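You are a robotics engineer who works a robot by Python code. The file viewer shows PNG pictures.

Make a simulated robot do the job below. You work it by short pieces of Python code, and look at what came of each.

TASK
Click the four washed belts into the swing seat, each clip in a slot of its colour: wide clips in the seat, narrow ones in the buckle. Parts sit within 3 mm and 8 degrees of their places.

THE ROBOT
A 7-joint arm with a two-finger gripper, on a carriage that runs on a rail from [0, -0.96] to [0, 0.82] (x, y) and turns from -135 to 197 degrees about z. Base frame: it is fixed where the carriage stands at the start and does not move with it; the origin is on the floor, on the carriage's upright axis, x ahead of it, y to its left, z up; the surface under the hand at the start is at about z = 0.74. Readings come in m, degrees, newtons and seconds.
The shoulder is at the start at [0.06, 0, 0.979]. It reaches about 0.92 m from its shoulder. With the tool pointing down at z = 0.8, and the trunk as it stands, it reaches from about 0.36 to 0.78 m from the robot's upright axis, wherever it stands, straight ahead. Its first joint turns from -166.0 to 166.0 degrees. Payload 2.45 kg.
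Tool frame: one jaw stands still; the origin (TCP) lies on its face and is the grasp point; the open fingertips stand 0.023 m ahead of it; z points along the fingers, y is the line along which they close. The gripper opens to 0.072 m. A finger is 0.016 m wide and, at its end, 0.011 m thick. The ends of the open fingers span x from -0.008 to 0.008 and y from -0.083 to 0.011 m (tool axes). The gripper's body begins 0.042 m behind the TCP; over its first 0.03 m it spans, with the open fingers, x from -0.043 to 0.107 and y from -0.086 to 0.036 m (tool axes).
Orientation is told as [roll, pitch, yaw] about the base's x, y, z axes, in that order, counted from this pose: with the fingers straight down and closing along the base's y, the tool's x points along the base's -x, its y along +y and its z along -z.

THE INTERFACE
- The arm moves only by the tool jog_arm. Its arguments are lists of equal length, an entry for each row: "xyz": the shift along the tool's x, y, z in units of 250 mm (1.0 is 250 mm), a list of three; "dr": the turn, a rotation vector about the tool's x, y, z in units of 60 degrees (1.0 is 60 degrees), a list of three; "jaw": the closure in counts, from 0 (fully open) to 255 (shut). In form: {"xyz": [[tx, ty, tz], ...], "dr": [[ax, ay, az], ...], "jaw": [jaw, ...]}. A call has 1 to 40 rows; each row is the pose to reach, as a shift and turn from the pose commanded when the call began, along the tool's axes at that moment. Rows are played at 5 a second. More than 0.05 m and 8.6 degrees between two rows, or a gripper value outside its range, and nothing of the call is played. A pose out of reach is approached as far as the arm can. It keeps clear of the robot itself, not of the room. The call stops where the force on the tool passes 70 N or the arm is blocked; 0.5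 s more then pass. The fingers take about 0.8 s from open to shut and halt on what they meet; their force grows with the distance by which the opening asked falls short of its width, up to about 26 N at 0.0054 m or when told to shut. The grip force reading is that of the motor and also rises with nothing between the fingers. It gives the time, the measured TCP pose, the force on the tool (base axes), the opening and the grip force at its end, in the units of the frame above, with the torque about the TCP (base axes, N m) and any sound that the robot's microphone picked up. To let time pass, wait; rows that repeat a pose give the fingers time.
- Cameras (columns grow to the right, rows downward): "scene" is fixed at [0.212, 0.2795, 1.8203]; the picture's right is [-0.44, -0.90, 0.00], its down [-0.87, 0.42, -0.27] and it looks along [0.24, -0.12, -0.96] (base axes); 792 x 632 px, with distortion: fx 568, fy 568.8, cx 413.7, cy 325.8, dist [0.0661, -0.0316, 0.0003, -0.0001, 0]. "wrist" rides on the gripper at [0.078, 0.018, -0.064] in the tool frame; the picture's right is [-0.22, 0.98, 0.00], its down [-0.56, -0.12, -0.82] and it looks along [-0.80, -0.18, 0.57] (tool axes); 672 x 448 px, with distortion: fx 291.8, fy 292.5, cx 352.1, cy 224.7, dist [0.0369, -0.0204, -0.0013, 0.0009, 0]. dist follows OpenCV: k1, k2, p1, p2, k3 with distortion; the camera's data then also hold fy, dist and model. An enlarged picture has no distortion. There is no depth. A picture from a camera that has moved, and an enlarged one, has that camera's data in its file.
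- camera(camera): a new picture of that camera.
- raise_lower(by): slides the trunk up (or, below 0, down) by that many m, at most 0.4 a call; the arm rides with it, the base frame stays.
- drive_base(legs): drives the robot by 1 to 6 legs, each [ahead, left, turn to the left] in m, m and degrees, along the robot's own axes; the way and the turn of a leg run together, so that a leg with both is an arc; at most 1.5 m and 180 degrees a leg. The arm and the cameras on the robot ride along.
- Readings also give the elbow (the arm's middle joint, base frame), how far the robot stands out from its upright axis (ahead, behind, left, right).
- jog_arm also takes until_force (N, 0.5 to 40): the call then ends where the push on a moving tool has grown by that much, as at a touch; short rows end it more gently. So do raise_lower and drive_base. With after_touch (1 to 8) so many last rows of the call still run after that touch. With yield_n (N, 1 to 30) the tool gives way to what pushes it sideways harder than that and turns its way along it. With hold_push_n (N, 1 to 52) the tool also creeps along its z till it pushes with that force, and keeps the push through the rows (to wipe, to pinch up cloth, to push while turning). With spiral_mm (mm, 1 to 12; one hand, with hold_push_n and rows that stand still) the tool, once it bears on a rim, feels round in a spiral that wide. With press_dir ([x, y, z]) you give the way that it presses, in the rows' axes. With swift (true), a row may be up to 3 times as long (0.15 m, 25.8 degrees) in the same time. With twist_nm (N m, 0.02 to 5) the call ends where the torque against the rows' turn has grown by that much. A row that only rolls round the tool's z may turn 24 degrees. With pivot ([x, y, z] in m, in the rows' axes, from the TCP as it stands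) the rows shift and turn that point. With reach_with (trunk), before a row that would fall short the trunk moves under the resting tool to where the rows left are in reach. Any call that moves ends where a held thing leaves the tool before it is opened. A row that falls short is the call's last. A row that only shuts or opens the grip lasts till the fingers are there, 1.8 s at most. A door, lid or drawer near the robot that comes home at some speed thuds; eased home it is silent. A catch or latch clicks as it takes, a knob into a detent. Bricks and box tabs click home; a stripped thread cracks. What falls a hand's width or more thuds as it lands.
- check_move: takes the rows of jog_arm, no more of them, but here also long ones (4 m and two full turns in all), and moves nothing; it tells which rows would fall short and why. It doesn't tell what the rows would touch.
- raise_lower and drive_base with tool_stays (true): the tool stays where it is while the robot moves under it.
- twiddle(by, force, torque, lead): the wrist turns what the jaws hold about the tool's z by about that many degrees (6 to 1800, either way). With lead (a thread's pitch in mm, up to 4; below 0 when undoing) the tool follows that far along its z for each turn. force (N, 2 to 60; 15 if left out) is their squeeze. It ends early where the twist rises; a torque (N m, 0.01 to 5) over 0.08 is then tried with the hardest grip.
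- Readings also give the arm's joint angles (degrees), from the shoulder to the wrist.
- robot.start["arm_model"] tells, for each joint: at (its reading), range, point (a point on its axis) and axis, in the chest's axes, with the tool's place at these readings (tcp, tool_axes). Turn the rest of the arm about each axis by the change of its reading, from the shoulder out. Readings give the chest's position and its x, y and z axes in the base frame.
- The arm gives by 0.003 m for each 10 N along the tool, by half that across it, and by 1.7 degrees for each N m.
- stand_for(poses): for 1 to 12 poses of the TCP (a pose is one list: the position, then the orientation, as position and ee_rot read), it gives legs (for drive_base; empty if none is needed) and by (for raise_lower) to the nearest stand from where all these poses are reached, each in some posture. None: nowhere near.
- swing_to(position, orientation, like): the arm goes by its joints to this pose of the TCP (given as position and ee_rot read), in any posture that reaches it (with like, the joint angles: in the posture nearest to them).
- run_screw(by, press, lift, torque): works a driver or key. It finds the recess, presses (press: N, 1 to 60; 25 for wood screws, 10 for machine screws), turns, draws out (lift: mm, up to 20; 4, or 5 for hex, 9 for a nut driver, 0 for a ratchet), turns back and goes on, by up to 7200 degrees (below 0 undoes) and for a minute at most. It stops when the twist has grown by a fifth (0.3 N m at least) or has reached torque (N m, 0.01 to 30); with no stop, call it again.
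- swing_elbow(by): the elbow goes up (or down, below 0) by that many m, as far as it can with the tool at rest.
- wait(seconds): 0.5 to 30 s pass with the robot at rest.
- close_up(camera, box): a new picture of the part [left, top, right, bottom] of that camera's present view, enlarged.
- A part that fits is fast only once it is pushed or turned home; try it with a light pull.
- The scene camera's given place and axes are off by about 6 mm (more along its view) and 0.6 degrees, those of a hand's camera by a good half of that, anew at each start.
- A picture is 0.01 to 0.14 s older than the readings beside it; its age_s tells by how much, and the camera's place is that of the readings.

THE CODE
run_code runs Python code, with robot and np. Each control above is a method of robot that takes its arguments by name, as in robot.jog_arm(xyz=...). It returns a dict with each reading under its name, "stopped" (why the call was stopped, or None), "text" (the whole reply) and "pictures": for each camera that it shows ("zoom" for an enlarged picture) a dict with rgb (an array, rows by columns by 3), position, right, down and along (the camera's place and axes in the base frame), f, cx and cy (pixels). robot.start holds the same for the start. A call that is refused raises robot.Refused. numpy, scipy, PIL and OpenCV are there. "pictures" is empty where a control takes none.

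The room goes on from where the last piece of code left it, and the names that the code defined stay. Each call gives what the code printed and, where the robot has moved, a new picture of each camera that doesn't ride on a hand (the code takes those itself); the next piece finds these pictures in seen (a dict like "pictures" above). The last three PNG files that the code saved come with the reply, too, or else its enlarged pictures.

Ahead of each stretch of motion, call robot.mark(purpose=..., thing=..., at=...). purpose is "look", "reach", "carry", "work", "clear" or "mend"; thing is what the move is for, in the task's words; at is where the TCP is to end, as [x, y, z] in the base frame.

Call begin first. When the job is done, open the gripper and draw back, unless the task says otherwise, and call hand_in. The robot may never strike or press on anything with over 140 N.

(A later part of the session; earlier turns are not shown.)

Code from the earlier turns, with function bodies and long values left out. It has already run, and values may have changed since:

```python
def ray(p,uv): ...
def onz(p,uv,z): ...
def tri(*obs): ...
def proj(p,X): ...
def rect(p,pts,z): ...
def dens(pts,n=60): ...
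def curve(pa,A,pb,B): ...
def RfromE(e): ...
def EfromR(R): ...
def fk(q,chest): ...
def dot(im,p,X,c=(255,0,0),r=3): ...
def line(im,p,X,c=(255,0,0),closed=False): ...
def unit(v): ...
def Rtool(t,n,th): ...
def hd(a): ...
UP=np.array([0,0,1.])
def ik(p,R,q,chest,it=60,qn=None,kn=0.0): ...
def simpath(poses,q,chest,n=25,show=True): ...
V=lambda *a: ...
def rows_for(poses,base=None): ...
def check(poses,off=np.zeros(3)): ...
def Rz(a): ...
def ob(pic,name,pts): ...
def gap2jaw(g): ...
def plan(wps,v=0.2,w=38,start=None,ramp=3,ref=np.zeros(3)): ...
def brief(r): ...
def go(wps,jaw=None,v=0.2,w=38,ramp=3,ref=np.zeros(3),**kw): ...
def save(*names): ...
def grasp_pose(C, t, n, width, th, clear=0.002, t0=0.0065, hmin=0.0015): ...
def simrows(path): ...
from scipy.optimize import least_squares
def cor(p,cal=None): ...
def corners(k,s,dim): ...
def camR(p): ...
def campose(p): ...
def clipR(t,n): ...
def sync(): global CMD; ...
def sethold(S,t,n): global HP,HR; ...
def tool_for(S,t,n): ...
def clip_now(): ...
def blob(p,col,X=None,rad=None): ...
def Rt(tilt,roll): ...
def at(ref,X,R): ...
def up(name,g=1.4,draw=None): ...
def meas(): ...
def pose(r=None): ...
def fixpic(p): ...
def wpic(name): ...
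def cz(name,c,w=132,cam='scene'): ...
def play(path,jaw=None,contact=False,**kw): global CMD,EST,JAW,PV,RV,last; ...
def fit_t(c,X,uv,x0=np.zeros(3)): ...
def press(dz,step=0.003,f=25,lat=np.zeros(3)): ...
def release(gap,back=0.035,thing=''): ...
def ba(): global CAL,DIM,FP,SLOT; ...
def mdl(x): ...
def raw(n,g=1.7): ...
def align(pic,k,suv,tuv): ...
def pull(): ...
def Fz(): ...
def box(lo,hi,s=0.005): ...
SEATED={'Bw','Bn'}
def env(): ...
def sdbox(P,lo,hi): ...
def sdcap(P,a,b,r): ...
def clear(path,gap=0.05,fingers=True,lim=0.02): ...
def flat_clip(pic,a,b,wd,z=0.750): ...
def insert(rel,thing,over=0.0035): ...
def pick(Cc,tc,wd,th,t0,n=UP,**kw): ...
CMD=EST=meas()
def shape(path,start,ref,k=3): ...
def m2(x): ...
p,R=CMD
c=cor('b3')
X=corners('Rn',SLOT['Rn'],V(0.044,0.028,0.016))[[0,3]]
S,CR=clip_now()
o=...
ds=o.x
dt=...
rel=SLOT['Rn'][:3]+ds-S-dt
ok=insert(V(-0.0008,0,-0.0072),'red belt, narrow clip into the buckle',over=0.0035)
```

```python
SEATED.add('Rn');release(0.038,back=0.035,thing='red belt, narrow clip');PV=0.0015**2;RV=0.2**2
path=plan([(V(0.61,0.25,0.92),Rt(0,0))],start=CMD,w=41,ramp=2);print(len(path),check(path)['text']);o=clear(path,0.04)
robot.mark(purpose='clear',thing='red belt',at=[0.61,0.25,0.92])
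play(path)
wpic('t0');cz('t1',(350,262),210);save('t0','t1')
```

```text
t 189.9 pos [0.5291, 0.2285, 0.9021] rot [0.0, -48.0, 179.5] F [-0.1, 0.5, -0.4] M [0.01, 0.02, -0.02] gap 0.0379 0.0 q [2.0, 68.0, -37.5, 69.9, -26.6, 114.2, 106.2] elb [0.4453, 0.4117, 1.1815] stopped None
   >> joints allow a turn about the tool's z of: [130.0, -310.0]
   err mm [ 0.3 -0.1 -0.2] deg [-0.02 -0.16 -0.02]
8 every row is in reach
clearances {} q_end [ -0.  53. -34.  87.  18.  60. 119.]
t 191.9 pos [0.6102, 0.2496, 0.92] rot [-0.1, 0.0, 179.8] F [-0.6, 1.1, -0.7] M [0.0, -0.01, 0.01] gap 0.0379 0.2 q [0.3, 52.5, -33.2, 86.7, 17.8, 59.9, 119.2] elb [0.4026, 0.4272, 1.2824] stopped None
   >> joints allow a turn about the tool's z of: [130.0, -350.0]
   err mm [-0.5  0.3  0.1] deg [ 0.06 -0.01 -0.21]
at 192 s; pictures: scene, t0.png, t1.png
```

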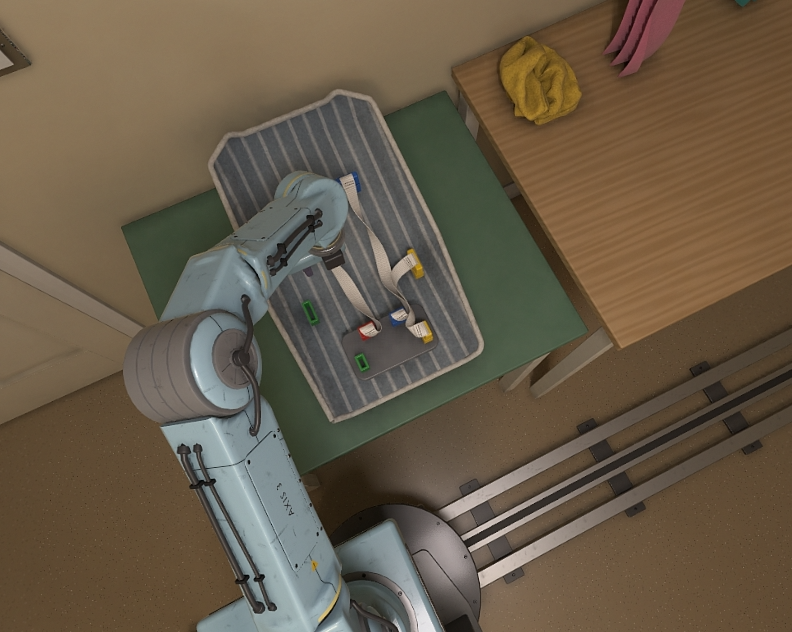

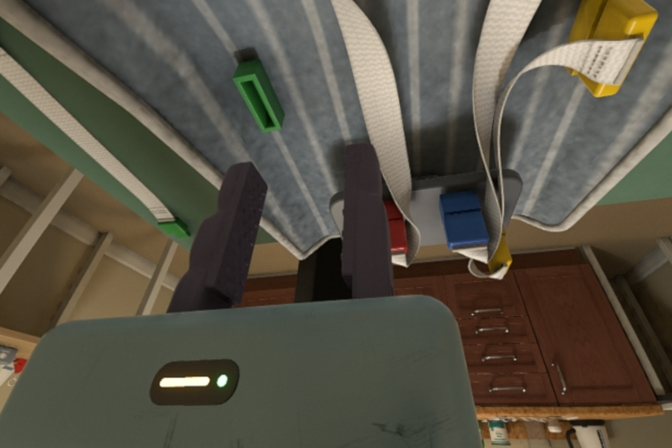

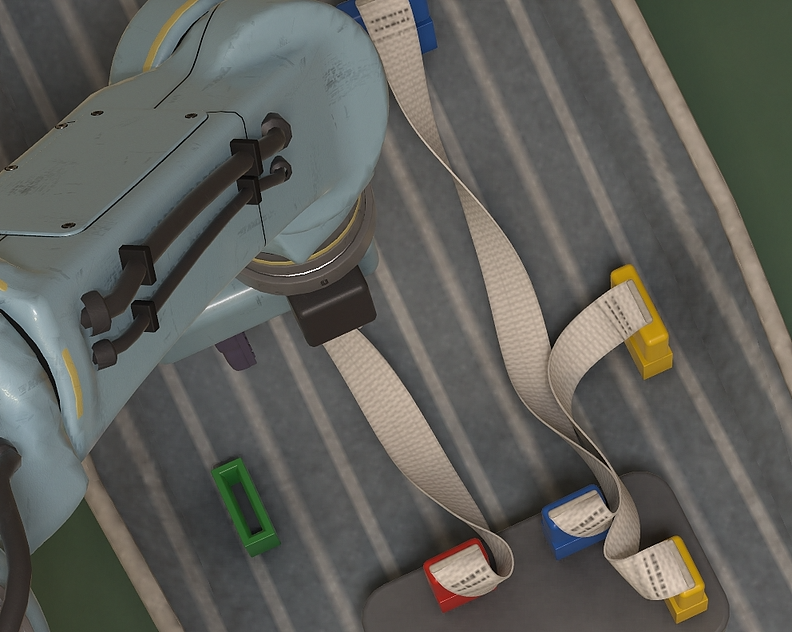

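```python
print('blue edge-on',onz(cor('t1'),(455,180),0.812),'red',onz(cor('t1'),(342,338),0.787),onz(cor('t0'),(342,3),0.79))
def surf(x): return np.interp(x,[0.6,0.75],[0.7735,0.8245])
def pinch_pose(x,y,h=0.005,a=0):
    R=Rtool(hd(a),UP,19);tip=V(x,y,surf(x)+h);return tip-0.023*R[:,2],R
pg,Rg=pinch_pose(0.66,0.252)
path=plan([(pg-Rg[:,2]*0.04,Rg)],start=CMD,ramp=2,v=0.15);print(check(path)['text']);o=clear(path+[(pg,Rg)],0.038)
robot.mark(purpose='mend',thing='red belt, curl round its buckle clip',at=list(map(float,pg)))
play(path)
wpic('t2');cz('t3',(330,242),160);save('t2','t3')
```

```text
blue edge-on [0.6841 0.1584 0.812 ] red [0.6411 0.2448 0.787 ] [0.627  0.2513 0.79  ]
every row is in reach
clearances {('fing', 'seat'): (0.0047, 5)} q_end [ 11.  58. -15.  90.  48.  26. 107.]
t 193.2 pos [0.6399, 0.2534, 0.859] rot [0.2, 19.0, -179.7] F [-0.2, 0.4, 0.3] M [0.0, -0.03, 0.01] gap 0.0379 0.1 q [9.9, 53.3, -16.7, 94.0, 46.2, 27.8, 107.2] elb [0.402, 0.3775, 1.2738] stopped None
   >> joints allow a turn about the tool's z of: [90.0, -360.0]
   err mm [0.1 2.1 0.3] deg [-0.16 -0.04  0.21]
at 193 s; pictures: scene, t2.png, t3.png
```

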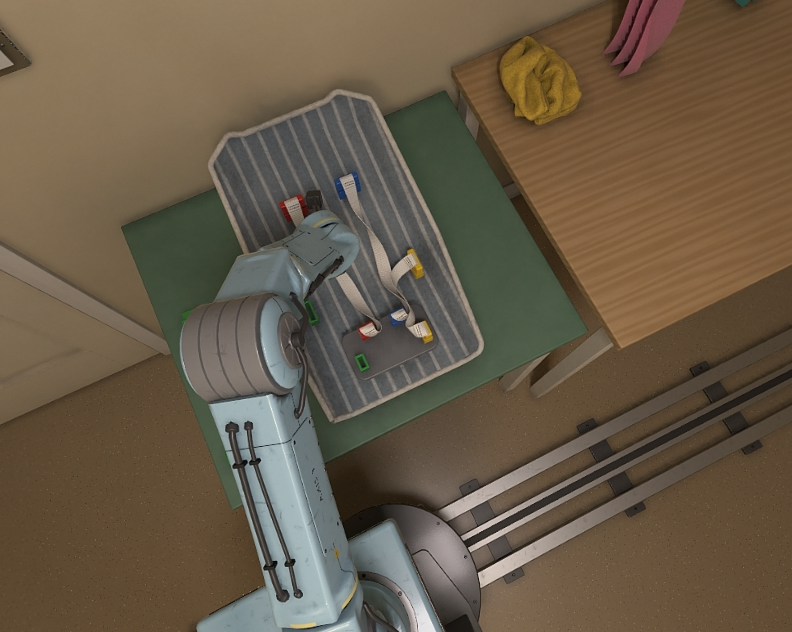

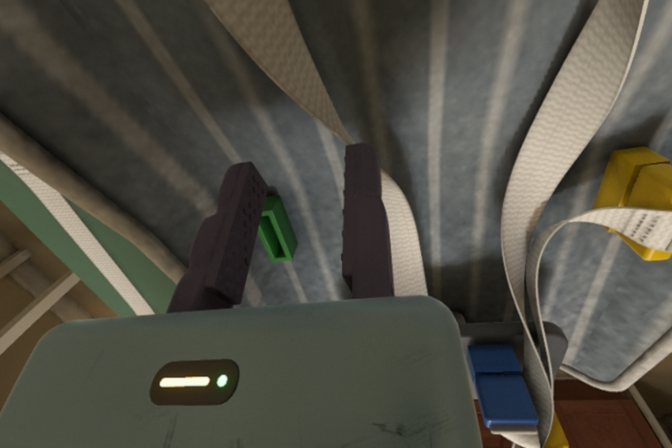

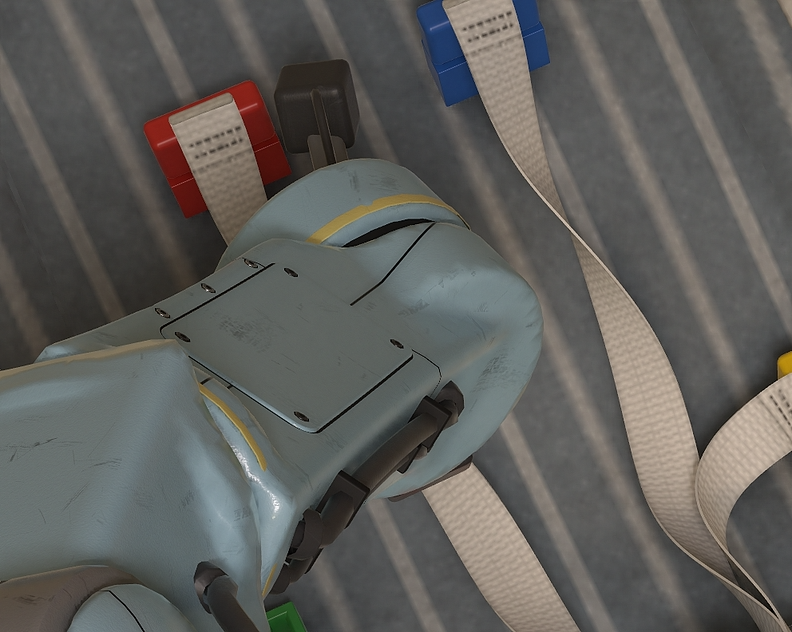

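```python
c=cor('t2');print(onz(c,(355,145),0.808),onz(c,(310,92),0.82),onz(c,(250,5),0.84))
B=onz(c,(352,142),0.808)
pg,Rg=pinch_pose(B[0]+0.003,B[1]-0.012,0.006,5)
print(pg);o=clear([(pg,Rg)],0.038)
if abs(B[0]-0.665)<0.02 and min(v[0] for v in o.values())>0.003:
    go([(pg,Rg)],v=0.08,ramp=1)
    play([(pg+V(0,0.006,0),Rg)]*2,255)
    wpic('t2');save('t2')
```

```text
[0.6424 0.2529 0.808 ] [0.6715 0.265  0.82  ] [0.7009 0.2709 0.84  ]
[0.6397 0.2414 0.8173]
clearances {('fing', 'seat'): (0.0054, 0)} q_end [ 15.  58. -11.  92.  47.  25. 100.]
at 193 s; pictures: none, as the robot has not moved
```

```python
pg,Rg=pinch_pose(0.661,0.25,0.006,10)
o=clear([(pg,Rg)],0.038)
go([(pg,Rg)],v=0.08,ramp=1)
wpic('t1');save('t1')
play([(pg+V(-0.001,0.007,0),Rg)]*2,255)
wpic('t2');save('t2')
```

```text
clearances {('fing', 'seat'): (0.005, 0)} q_end [ 14.  58. -12.  89.  44.  29.  98.]
t 194.4 pos [0.6548, 0.248, 0.8216] rot [-0.2, 19.3, -170.0] F [-0.5, 0.2, 0.1] M [0.0, 0.0, 0.01] gap 0.0379 0.1 q [14.5, 58.6, -11.5, 88.3, 43.8, 29.0, 98.1] elb [0.4128, 0.3515, 1.2382] stopped None
   >> joints allow a turn about the tool's z of: [100.0, -350.0]
   err mm [0.7 0.4 0.7] deg [ 0.31 -0.26  0.05]
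t 195.3 pos [0.6527, 0.2551, 0.8227] rot [0.0, 18.9, -169.9] F [0.3, -0.6, -0.8] M [0.03, -0.01, 0.01] gap 0.0016 17.2 q [13.7, 58.1, -11.6, 89.5, 44.3, 27.9, 98.5] elb [0.4148, 0.353, 1.2404] stopped None
   >> joints allow a turn about the tool's z of: [100.0, -360.0]
   err mm [-1.  -0.2  0.5] deg [-0.04  0.07  0.01]
at 195 s; pictures: scene, t1.png, t2.png
```

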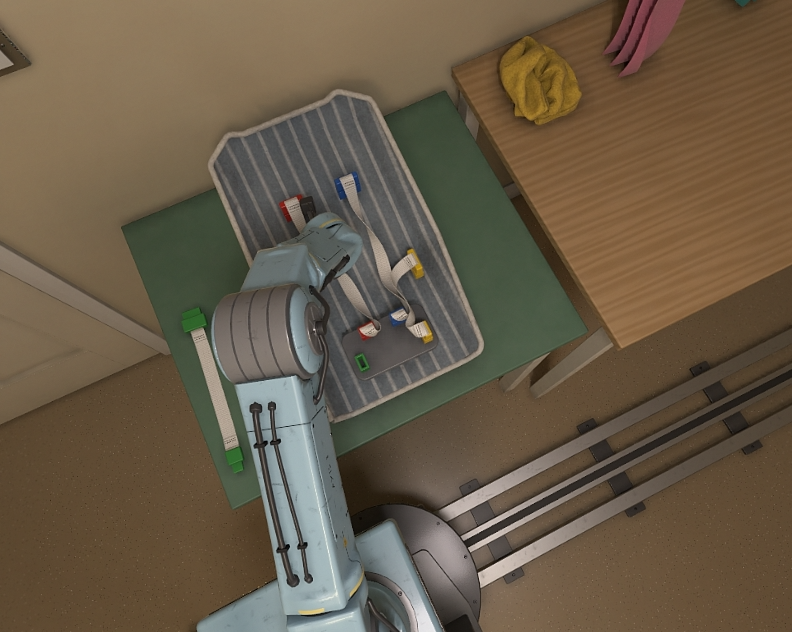

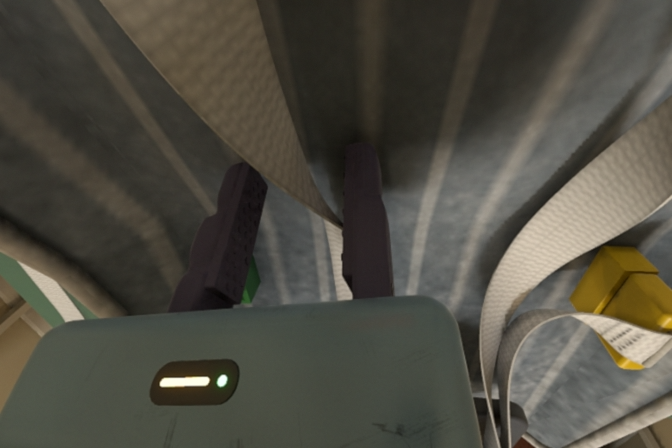

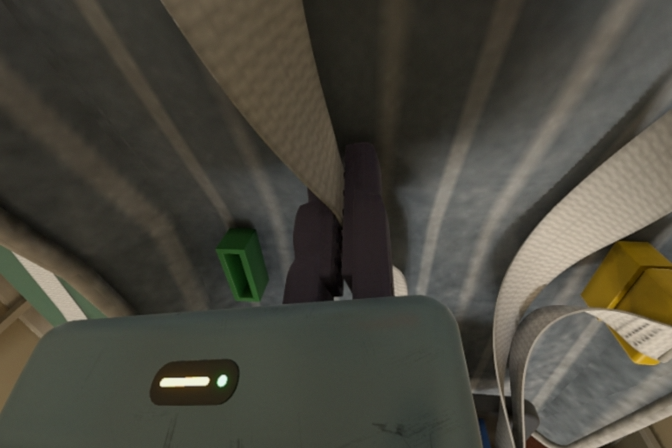

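```python
PP=V(0,-0.001,0.017)
go([at(PP,V(0.66,0.25,0.88),Rtool(hd(7),UP,10)),at(PP,V(0.672,0.245,0.95),Rtool(hd(5),UP,-5))],v=0.15,ramp=2,ref=PP)
wpic('t1');save('t1');cz('t3',(365,290),160);save('t3')
```

```text
t 197.2 pos [0.6751, 0.2434, 0.9652] rot [0.0, -5.1, -175.0] F [1.2, 0.5, -3.2] M [-0.01, -0.01, 0.05] gap 0.0016 25.5 q [2.7, 59.6, -35.3, 61.2, 4.2, 85.5, 115.7] elb [0.4248, 0.4071, 1.2375] stopped None
   >> joints allow a turn about the tool's z of: [120.0, -320.0]
   err mm [ 0.9 -0.2 -1.9] deg [ 0.05  0.09 -0.05]
at 197 s; pictures: scene, t1.png, t3.png
```

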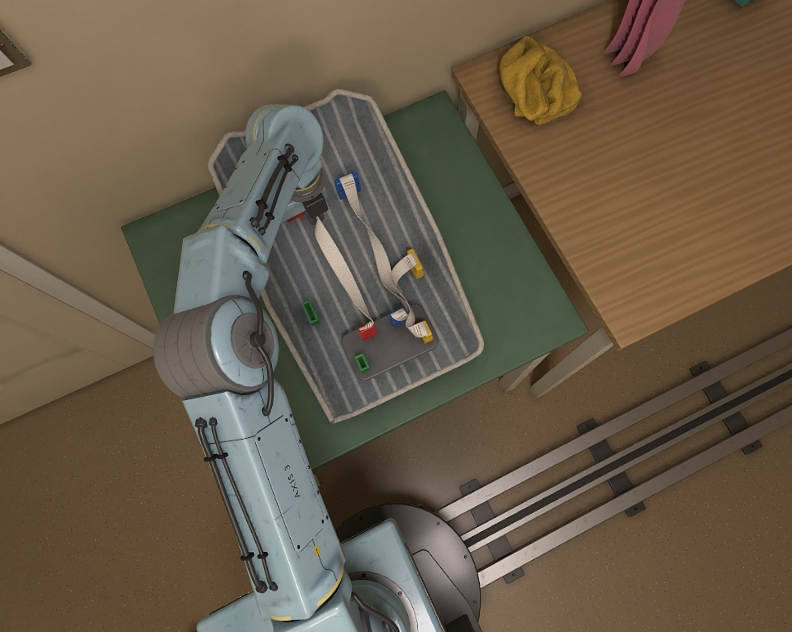

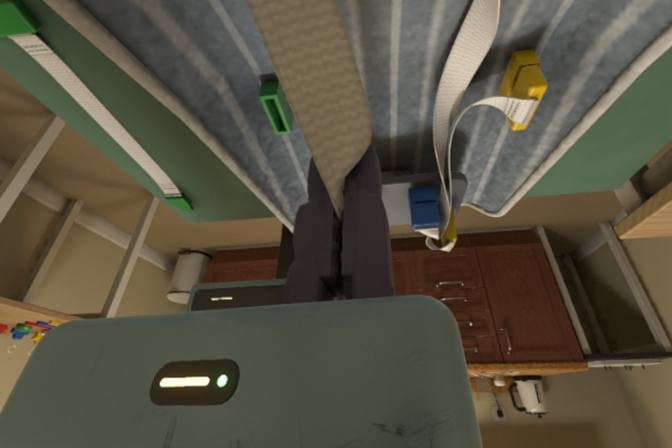

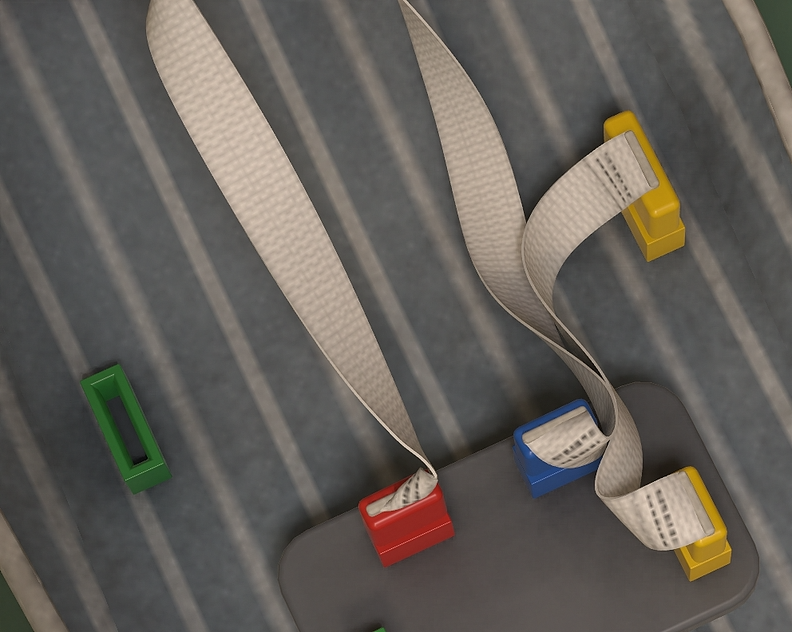

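```python
cz('t3',(368,318),60);save('t3')
```

```text
at 197 s; pictures: t3.png
```

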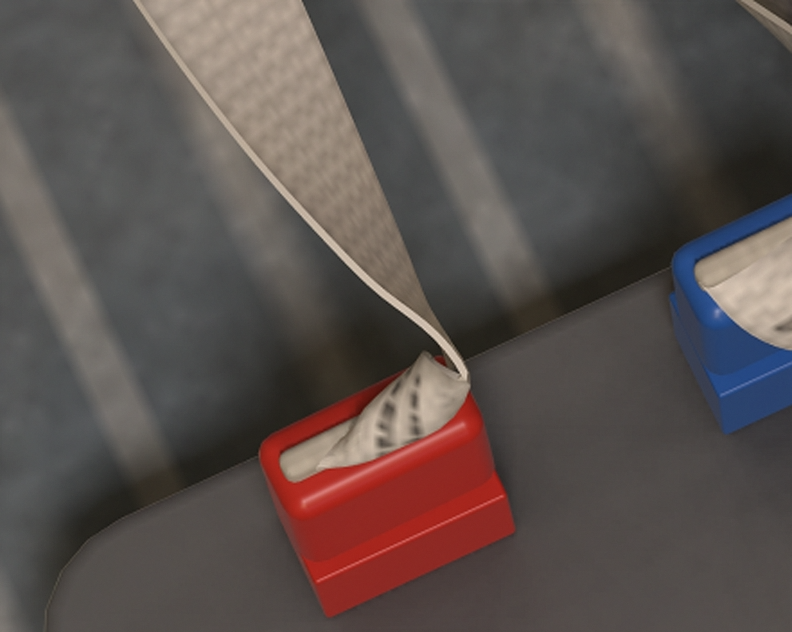

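```python
go([at(PP,V(0.655,0.258,0.835),Rtool(hd(5),UP,8))],v=0.15,ramp=2,ref=PP)
play([CMD],gap2jaw(0.036))
cz('t3',(365,290),160);save('t3');wpic('t1');save('t1')
```

```text
t 198.9 pos [0.6533, 0.2559, 0.8529] rot [0.1, 8.1, -174.9] F [-0.2, 0.4, -0.3] M [0.0, -0.01, 0.05] gap 0.0016 26.0 q [4.1, 59.3, -26.0, 82.5, 28.5, 46.9, 114.7] elb [0.4252, 0.4034, 1.2377] stopped None
   >> joints allow a turn about the tool's z of: [90.0, -350.0]
   err mm [ 0.8 -0.6  1.6] deg [-0.1  -0.07  0.02]
t 199.7 pos [0.6535, 0.2562, 0.8526] rot [0.1, 8.1, -174.9] F [0.6, -0.3, 0.3] M [0.0, 0.01, 0.01] gap 0.0356 0.1 q [4.0, 59.4, -26.0, 82.5, 28.5, 47.0, 114.7] elb [0.4252, 0.4034, 1.2377] stopped None
   >> mean force: [0.1, 0.19, 0.12]
   >> joints allow a turn about the tool's z of: [90.0, -350.0]
   err mm [ 0.6 -0.2  0.8] deg [-0.06 -0.04  0.01]
at 200 s; pictures: scene, t3.png, t1.png
```

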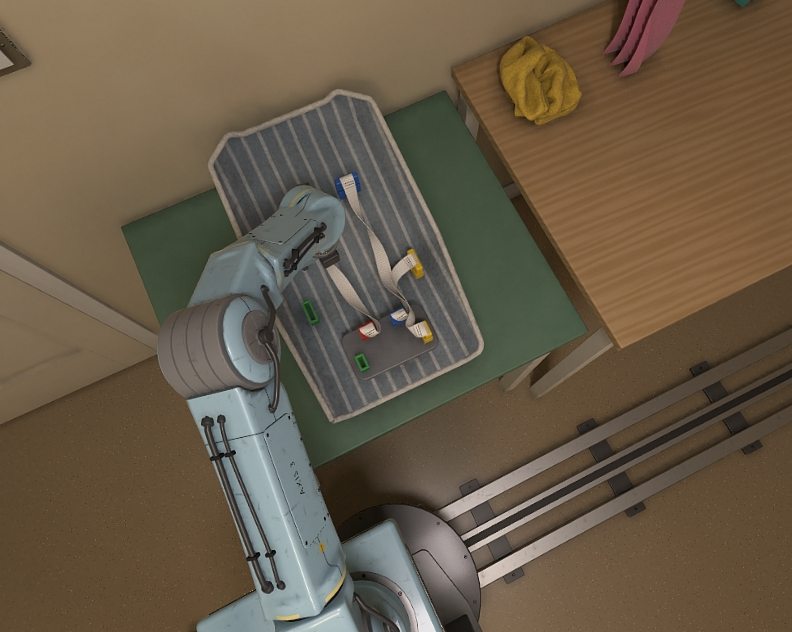

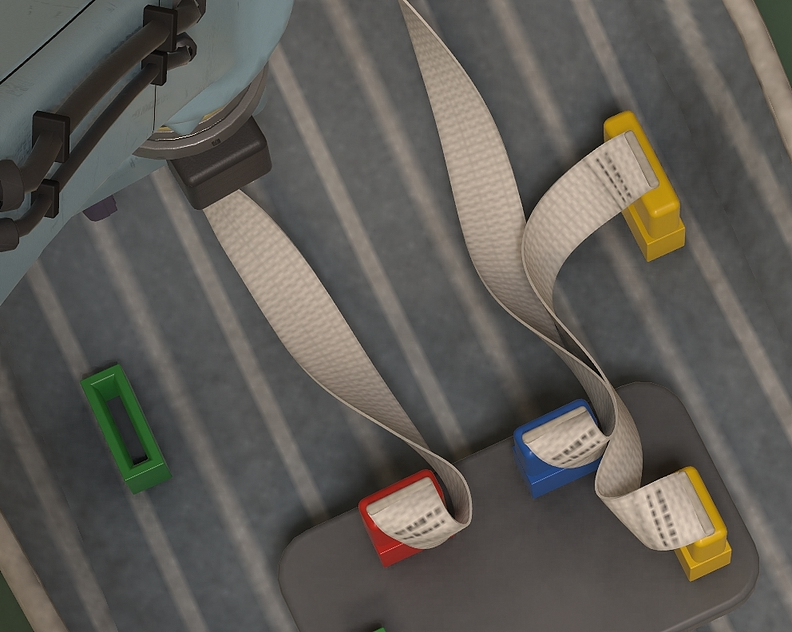

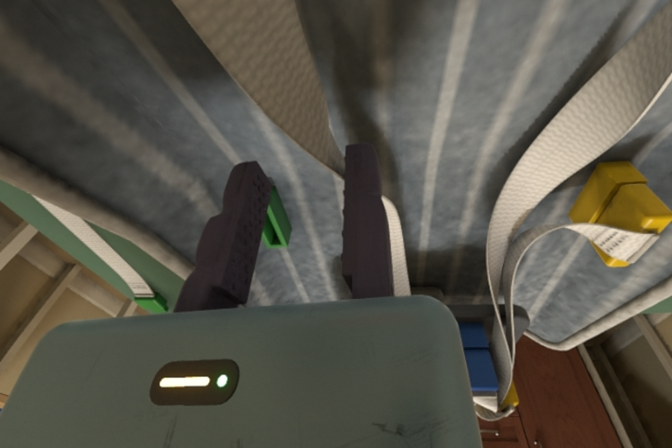

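```python
c=cor('t3');print(onz(c,(418,447),0.835),onz(c,(385,410),0.82),onz(c,(570,357),0.83),onz(c,(525,312),0.81))
def curl_pose(y,a):
    R=Rtool(hd(a),UP,-22);return V(0.524,y,0.808)-0.023*R[:,2],R
pg,Rg=curl_pose(0.232-0.015,12)
path=plan([(V(0.60,0.24,0.875),Rtool(hd(9),UP,-8)),(pg-Rg[:,2]*0.045,Rg),(pg,Rg)],start=CMD,v=0.13,ramp=2);print(check(path)['text']);o=clear(path,0.036)
if not o or min(v[0] for v in o.values())>0.005:
    robot.mark(purpose='mend',thing='red belt, curl round its buckle clip',at=list(map(float,pg)))
    play(path);wpic('t1');save('t1');cz('t3',(365,300),120);save('t3')
```

```text
[0.5084 0.2307 0.835 ] [0.5314 0.2348 0.82  ] [0.5165 0.1651 0.83  ] [0.5465 0.1701 0.81  ]
every row is in reach
clearances {('fing', 'buckle'): (0.0067, 8), ('fing', 'Rn'): (0.0171, 7)} q_end [  1.  64. -35.  87.   4.  65. 111.]
t 201.9 pos [0.5329, 0.2165, 0.8277] rot [-0.2, -22.1, -167.9] F [0.5, 0.5, -0.7] M [-0.03, -0.04, 0.02] gap 0.0356 0.1 q [1.2, 64.0, -35.1, 87.0, 4.7, 65.7, 110.1] elb [0.4343, 0.4187, 1.2088] stopped None
   >> joints allow a turn about the tool's z of: [150.0, -330.0]
   err mm [-0.2 -1.7 -1.6] deg [0.14 0.1  0.03]
at 202 s; pictures: scene, t1.png, t3.png
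```

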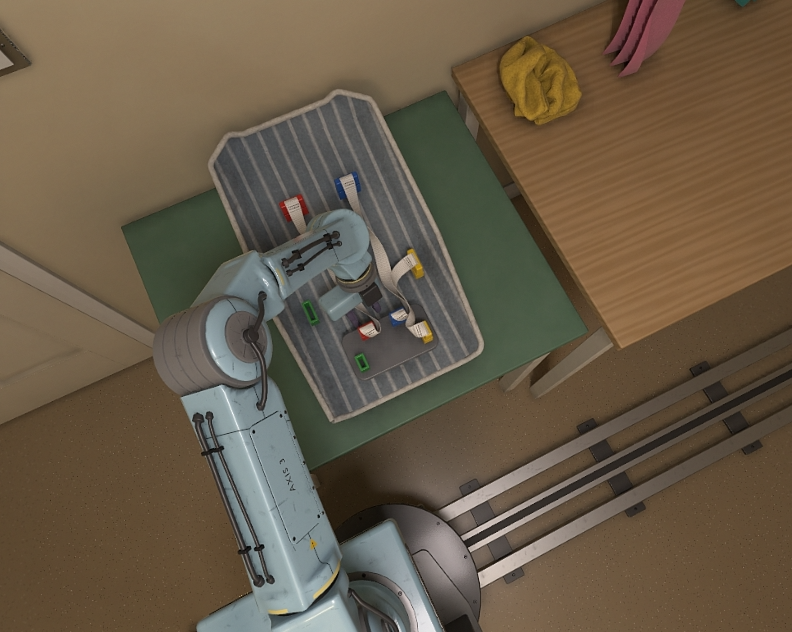

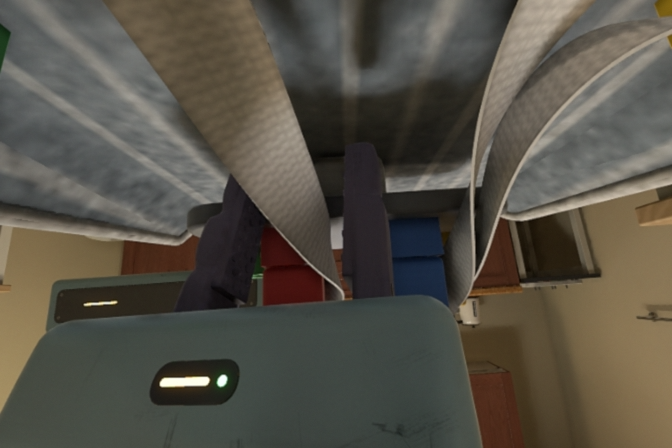

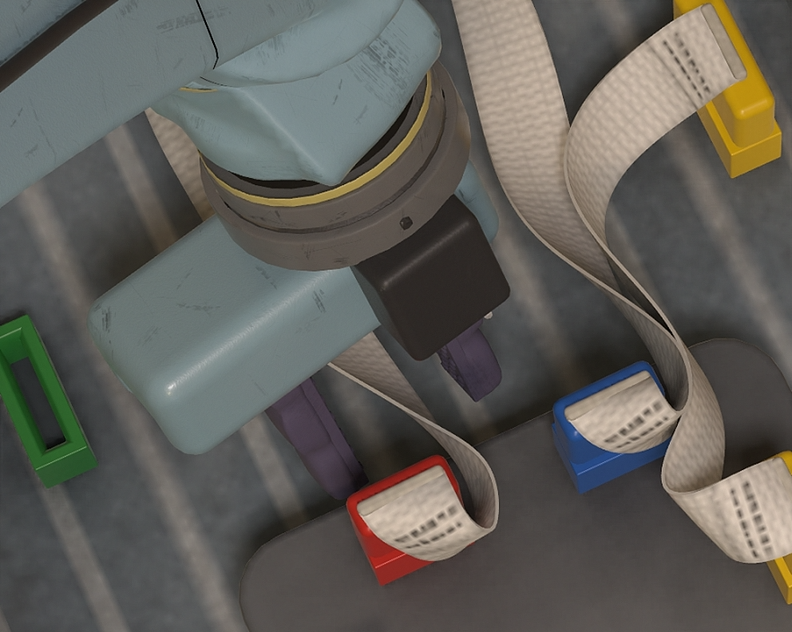

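```python
play([(pg+V(-0.001,0.011,0),Rg)]*2,255)
PP=V(0,-0.001,0.009)
go([at(PP,V(0.533,0.23,0.875),Rtool(hd(10),UP,-10)),at(PP,V(0.522,0.242,0.928),Rtool(hd(7),UP,8))],v=0.12,ramp=2,ref=PP)
wpic('t1');save('t1');cz('t3',(365,300),120);save('t3')
```

```text
t 202.6 pos [0.5305, 0.2292, 0.8296] rot [-0.2, -22.1, -167.8] F [0.5, 0.0, -0.3] M [0.01, 0.02, 0.02] gap 0.0019 25.5 q [-0.2, 63.4, -35.2, 88.4, 5.2, 65.1, 110.8] elb [0.4383, 0.4338, 1.2148] stopped None
   >> joints allow a turn about the tool's z of: [150.0, -330.0]
   err mm [-0.6  0.3  0.9] deg [0.15 0.09 0.07]
t 204.5 pos [0.521, 0.2405, 0.9357] rot [0.2, 7.8, -172.8] F [0.7, 0.5, 0.1] M [-0.02, 0.03, 0.01] gap 0.0019 26.2 q [7.1, 38.9, -25.9, 109.7, 28.6, 38.8, 103.5] elb [0.3358, 0.3984, 1.354] stopped None
   >> joints allow a turn about the tool's z of: [150.0, -350.0]
   err mm [-0.7  0.2 -0.5] deg [-0.22  0.1   0.13]
at 205 s; pictures: scene, t1.png, t3.png
```

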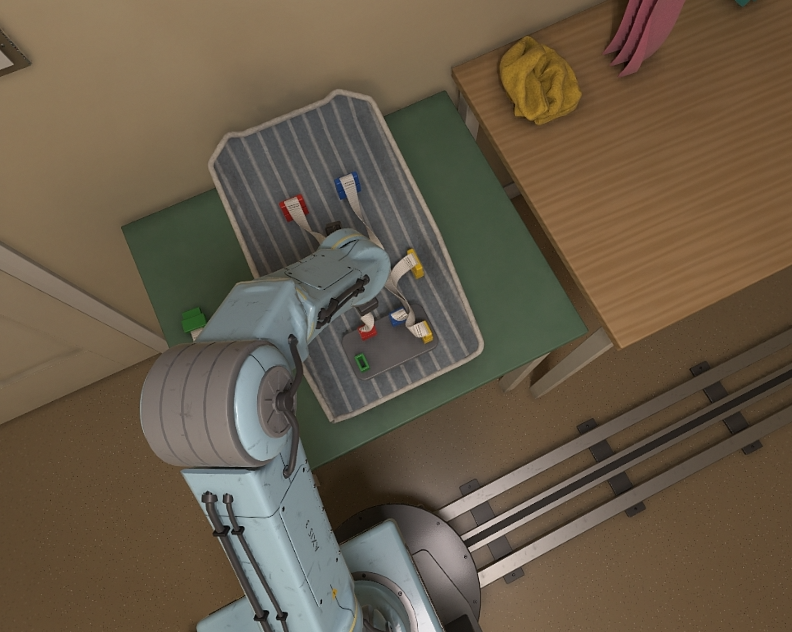

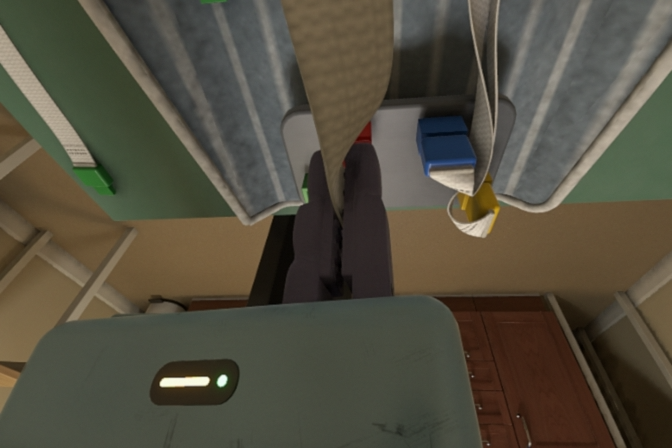

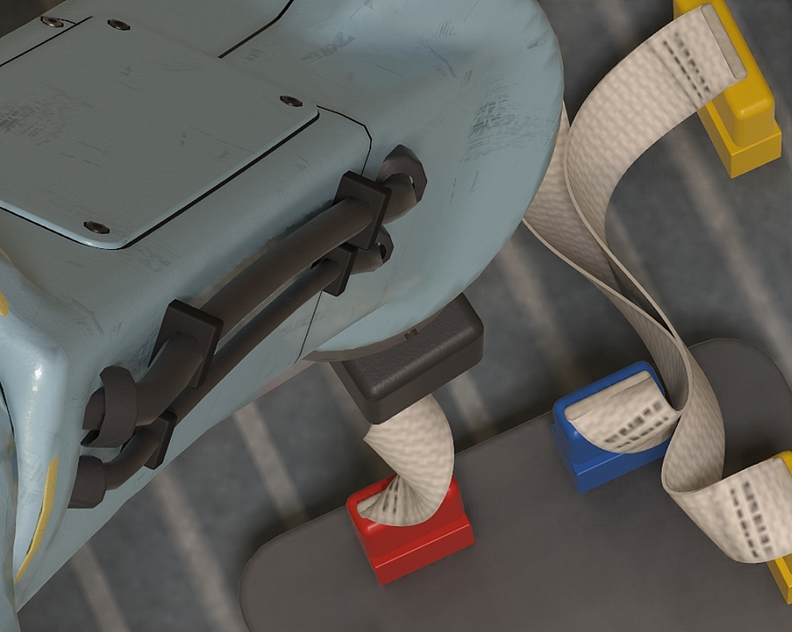

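```python
go([at(PP,V(0.538,0.25,0.936),Rtool(hd(7),UP,14))],v=0.025,ramp=0,ref=PP,until_force=3)
cz('t2',(365,300),120);save('t2')
p,R=CMD
play([(p,R),(p+V(0,-0.008,0.004),R),(p+V(0,-0.014,0.008),R)],gap2jaw(0.036))
wpic('t1');save('t1');cz('t3',(350,270),200);save('t3')
```

```text
t 206.1 pos [0.5358, 0.2486, 0.9449] rot [0.1, 13.7, -172.8] F [-0.9, 0.9, 0.2] M [-0.02, 0.0, 0.04] gap 0.0019 25.8 q [9.8, 37.1, -21.3, 110.6, 35.5, 34.2, 100.1] elb [0.3261, 0.391, 1.3622] stopped None
   >> joints allow a turn about the tool's z of: [120.0, -360.0]
   err mm [-0.8  0.6  0.2] deg [-0.07  0.21  0.2 ]
t 208.5 pos [0.536, 0.2338, 0.9535] rot [0.0, 13.7, -172.9] F [0.2, -0.7, -0.1] M [-0.02, 0.02, 0.01] gap 0.0356 0.1 q [10.9, 36.9, -22.3, 109.1, 33.6, 36.7, 99.5] elb [0.3265, 0.3827, 1.3627] stopped None
   >> joints allow a turn about the tool's z of: [150.0, -350.0]
   err mm [-0.  -0.6  0.4] deg [-0.04  0.1   0.05]
at 208 s; pictures: scene, t2.png, t1.png, t3.png
```

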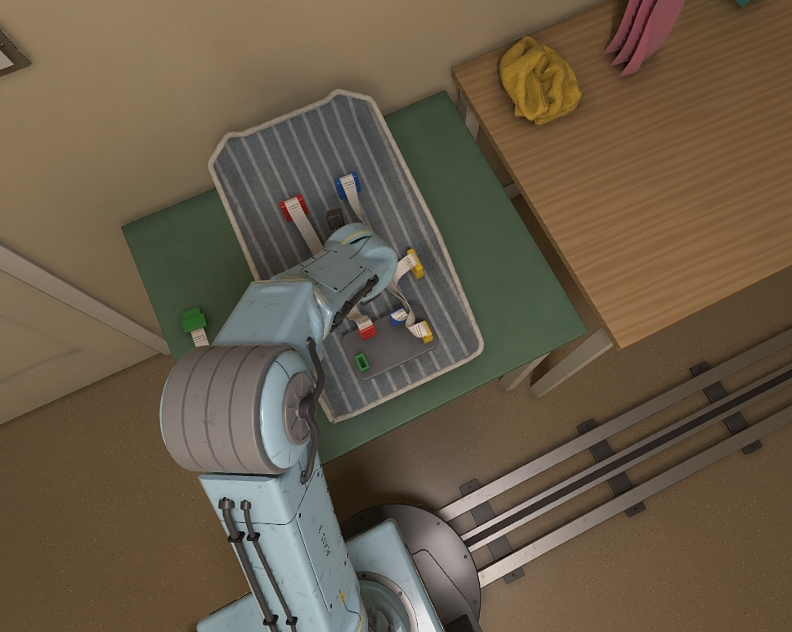

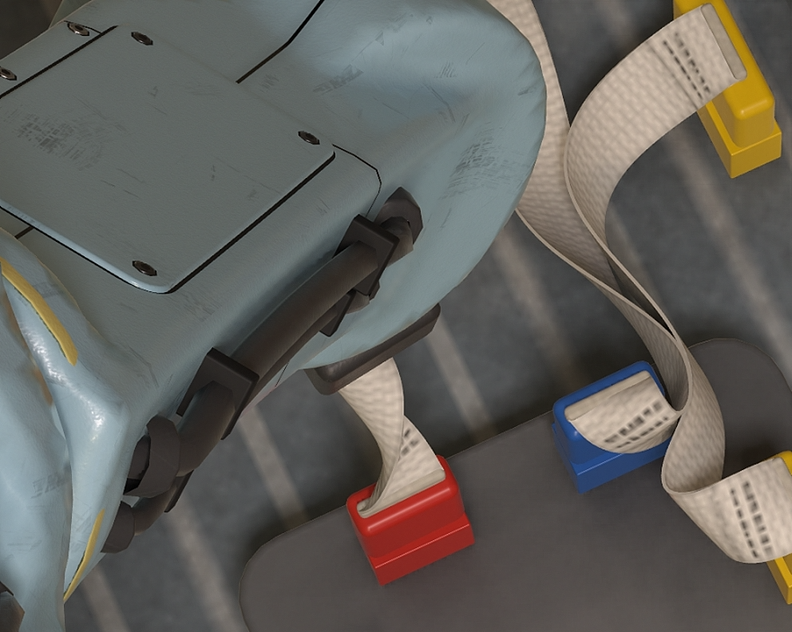

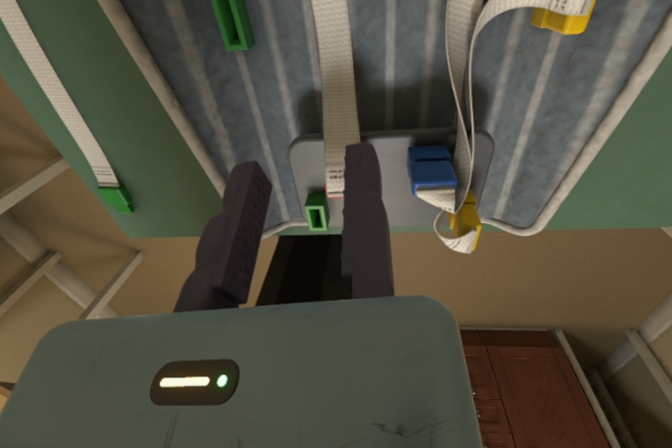

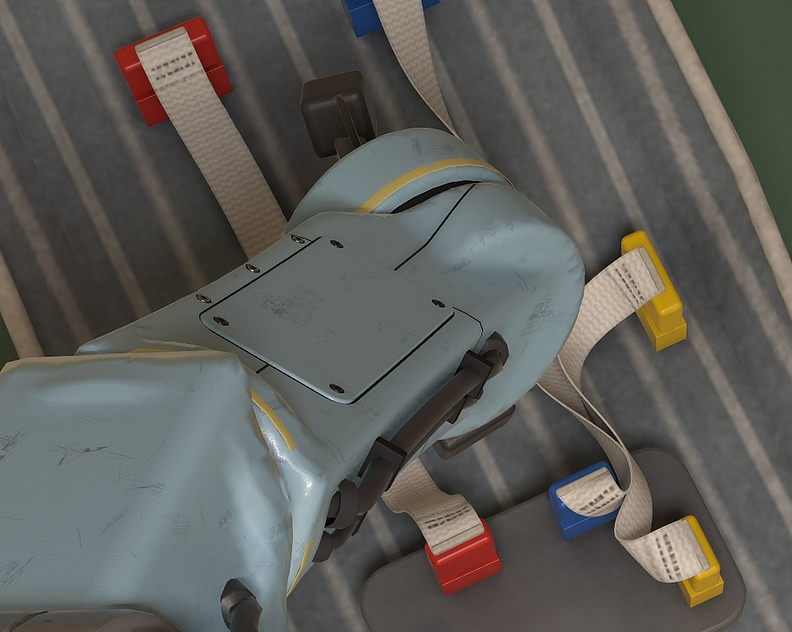

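```python
cz('t4',(490,75),220,'wrist');save('t4')
```

```text
at 208 s; pictures: t4.png
```

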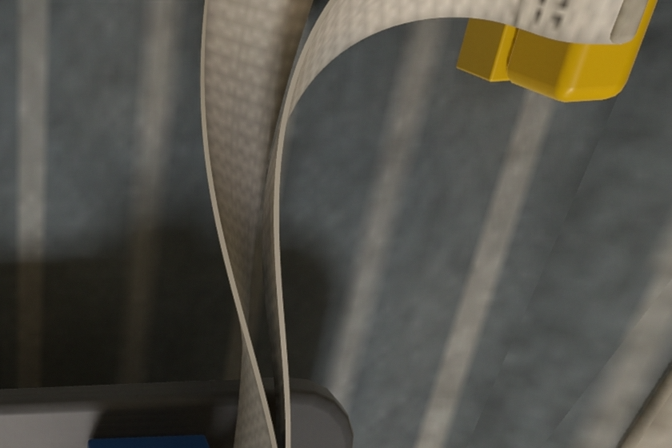

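```python
cs=cor('t2');cw=cor('t4')
def curve2(A,B):
    A=dens(A,30)
    for b in B:
        rr=[tri((cs,a),(cw,b)) for a in A];rr=[r for r in rr if 0.77<r[0][2]<0.89];print(b,min(rr,key=lambda r:r[1][0]))
print('blue');curve2([(500,170),(520,215),(550,250),(590,280),(630,307),(665,335),(688,370)],[(205,0),(202,100),(212,190),(238,300),(262,400)])
print('yellow');curve2([(620,55),(585,100),(567,150),(575,200),(605,250),(645,295),(680,335),(693,380)],[(328,0),(292,80),(276,180),(280,300),(287,400)])
```

```text
blue
(205, 0) (array([0.5749, 0.1757, 0.7849]), [0.0, 0.0])
(202, 100) (array([0.5607, 0.179 , 0.8118]), [0.0002, 0.0002])
(212, 190) (array([0.5521, 0.1824, 0.8464]), [0.0, 0.0])
(238, 300) (array([0.5263, 0.1709, 0.831 ]), [0.0, 0.0])
(262, 400) (array([0.5101, 0.1665, 0.8458]), [0.0, 0.0])
yellow
(328, 0) (array([0.5752, 0.1561, 0.8077]), [0.0, 0.0])
(292, 80) (array([0.5626, 0.1611, 0.81  ]), [0.0, 0.0])
(276, 180) (array([0.5451, 0.1623, 0.8142]), [0.0, 0.0])
(280, 300) (array([0.5302, 0.1656, 0.8433]), [0.0, 0.0])
(287, 400) (array([0.5091, 0.1607, 0.8443]), [0.0, 0.0])
at 208 s; pictures: none, as the robot has not moved
```

```python
TP=V(0,0,0.023);Rb=Rtool(hd(0),UP,-15)
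wps=[at(TP,V(0.572,0.18,0.85),Rtool(hd(0),UP,-8)),at(TP,V(0.577,0.175,0.815),Rb),at(TP,V(0.574,0.174,0.795),Rb),at(TP,V(0.565,0.154,0.794),Rb),at(TP,V(0.525,0.153,0.805),Rtool(hd(3),UP,-22))]
p1=plan(wps[:2],start=CMD,v=0.14,ramp=2,ref=TP);path=p1+plan(wps[2:],start=p1[-1],v=0.06,ramp=1,ref=TP);print(len(path),check(path)['text']);o=clear(path,0.036)
if not o or min(v[0] for v in o.values())>0.005:
    robot.mark(purpose='mend',thing='blue belt, curl round its buckle clip',at=list(map(float,path[-1][0])))
    play(path);wpic('t1');save('t1');cz('t3',(395,295),120);save('t3')
```

```text
17 every row is in reach
clearances {('fing', 'seat'): (0.0151, 12), ('fing', 'buckle'): (0.0152, 16)} q_end [  9.  67. -35.  78.   3.  73. 111.]
t 212.2 pos [0.5345, 0.153, 0.8273] rot [-0.1, -21.9, -177.2] F [0.1, -0.3, 0.6] M [0.03, -0.01, 0.0] gap 0.0356 0.0 q [9.0, 67.6, -36.1, 77.8, 3.8, 73.2, 110.7] elb [0.4387, 0.3652, 1.1852] stopped None
   >> joints allow a turn about the tool's z of: [140.0, -320.0]
   err mm [0.5 0.4 0.9] deg [ 0.04 -0.15 -0.07]
at 212 s; pictures: scene, t1.png, t3.png
```

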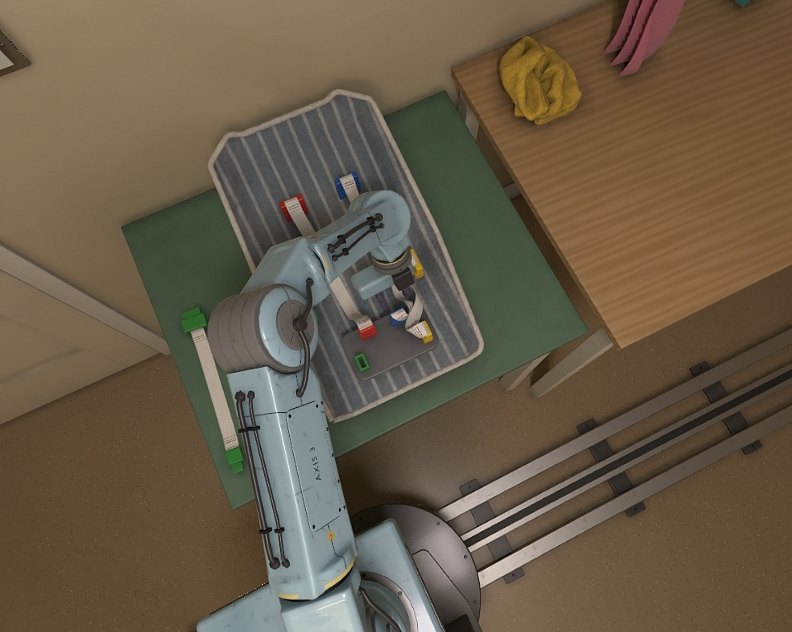

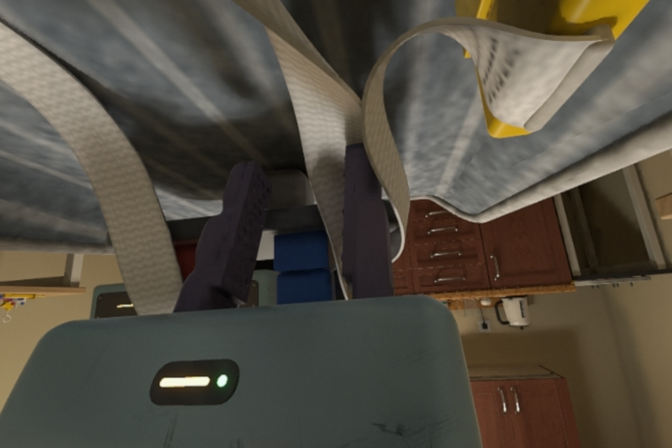

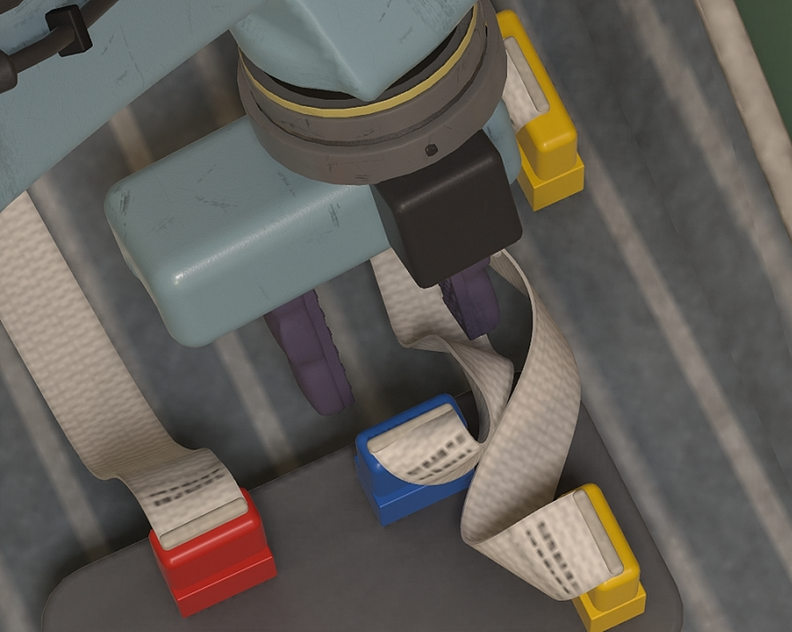

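```python
Rb=CMD[1]
path=plan([at(TP,V(0.529,0.141,0.807),Rb),at(TP,V(0.522,0.139,0.797),Rb)],start=CMD,v=0.04,ramp=1,ref=TP);o=clear(path,0.04)
if min(v[0] for v in o.values())>0.005:
    play(path,gap2jaw(0.040));wpic('t1');save('t1');cz('t3',(395,295),120);save('t3')
```

```text
clearances {('fing', 'buckle'): (0.0147, 4), ('fing', 'Yw'): (0.0177, 2), ('fing', 'seat'): (0.0124, 4)} q_end [ 11.  69. -36.  76.   4.  73. 110.]
t 213.5 pos [0.5316, 0.1387, 0.8182] rot [-0.1, -21.9, -177.2] F [0.1, 0.7, 0.4] M [-0.02, 0.05, 0.0] gap 0.0396 0.0 q [10.7, 69.0, -36.0, 76.1, 3.9, 73.1, 110.0] elb [0.4421, 0.3538, 1.177] stopped None
   >> joints allow a turn about the tool's z of: [140.0, -320.0]
   err mm [ 0.5  0.3 -0.5] deg [-0.   -0.12 -0.11]
at 215 s; pictures: scene, t1.png, t3.png
```

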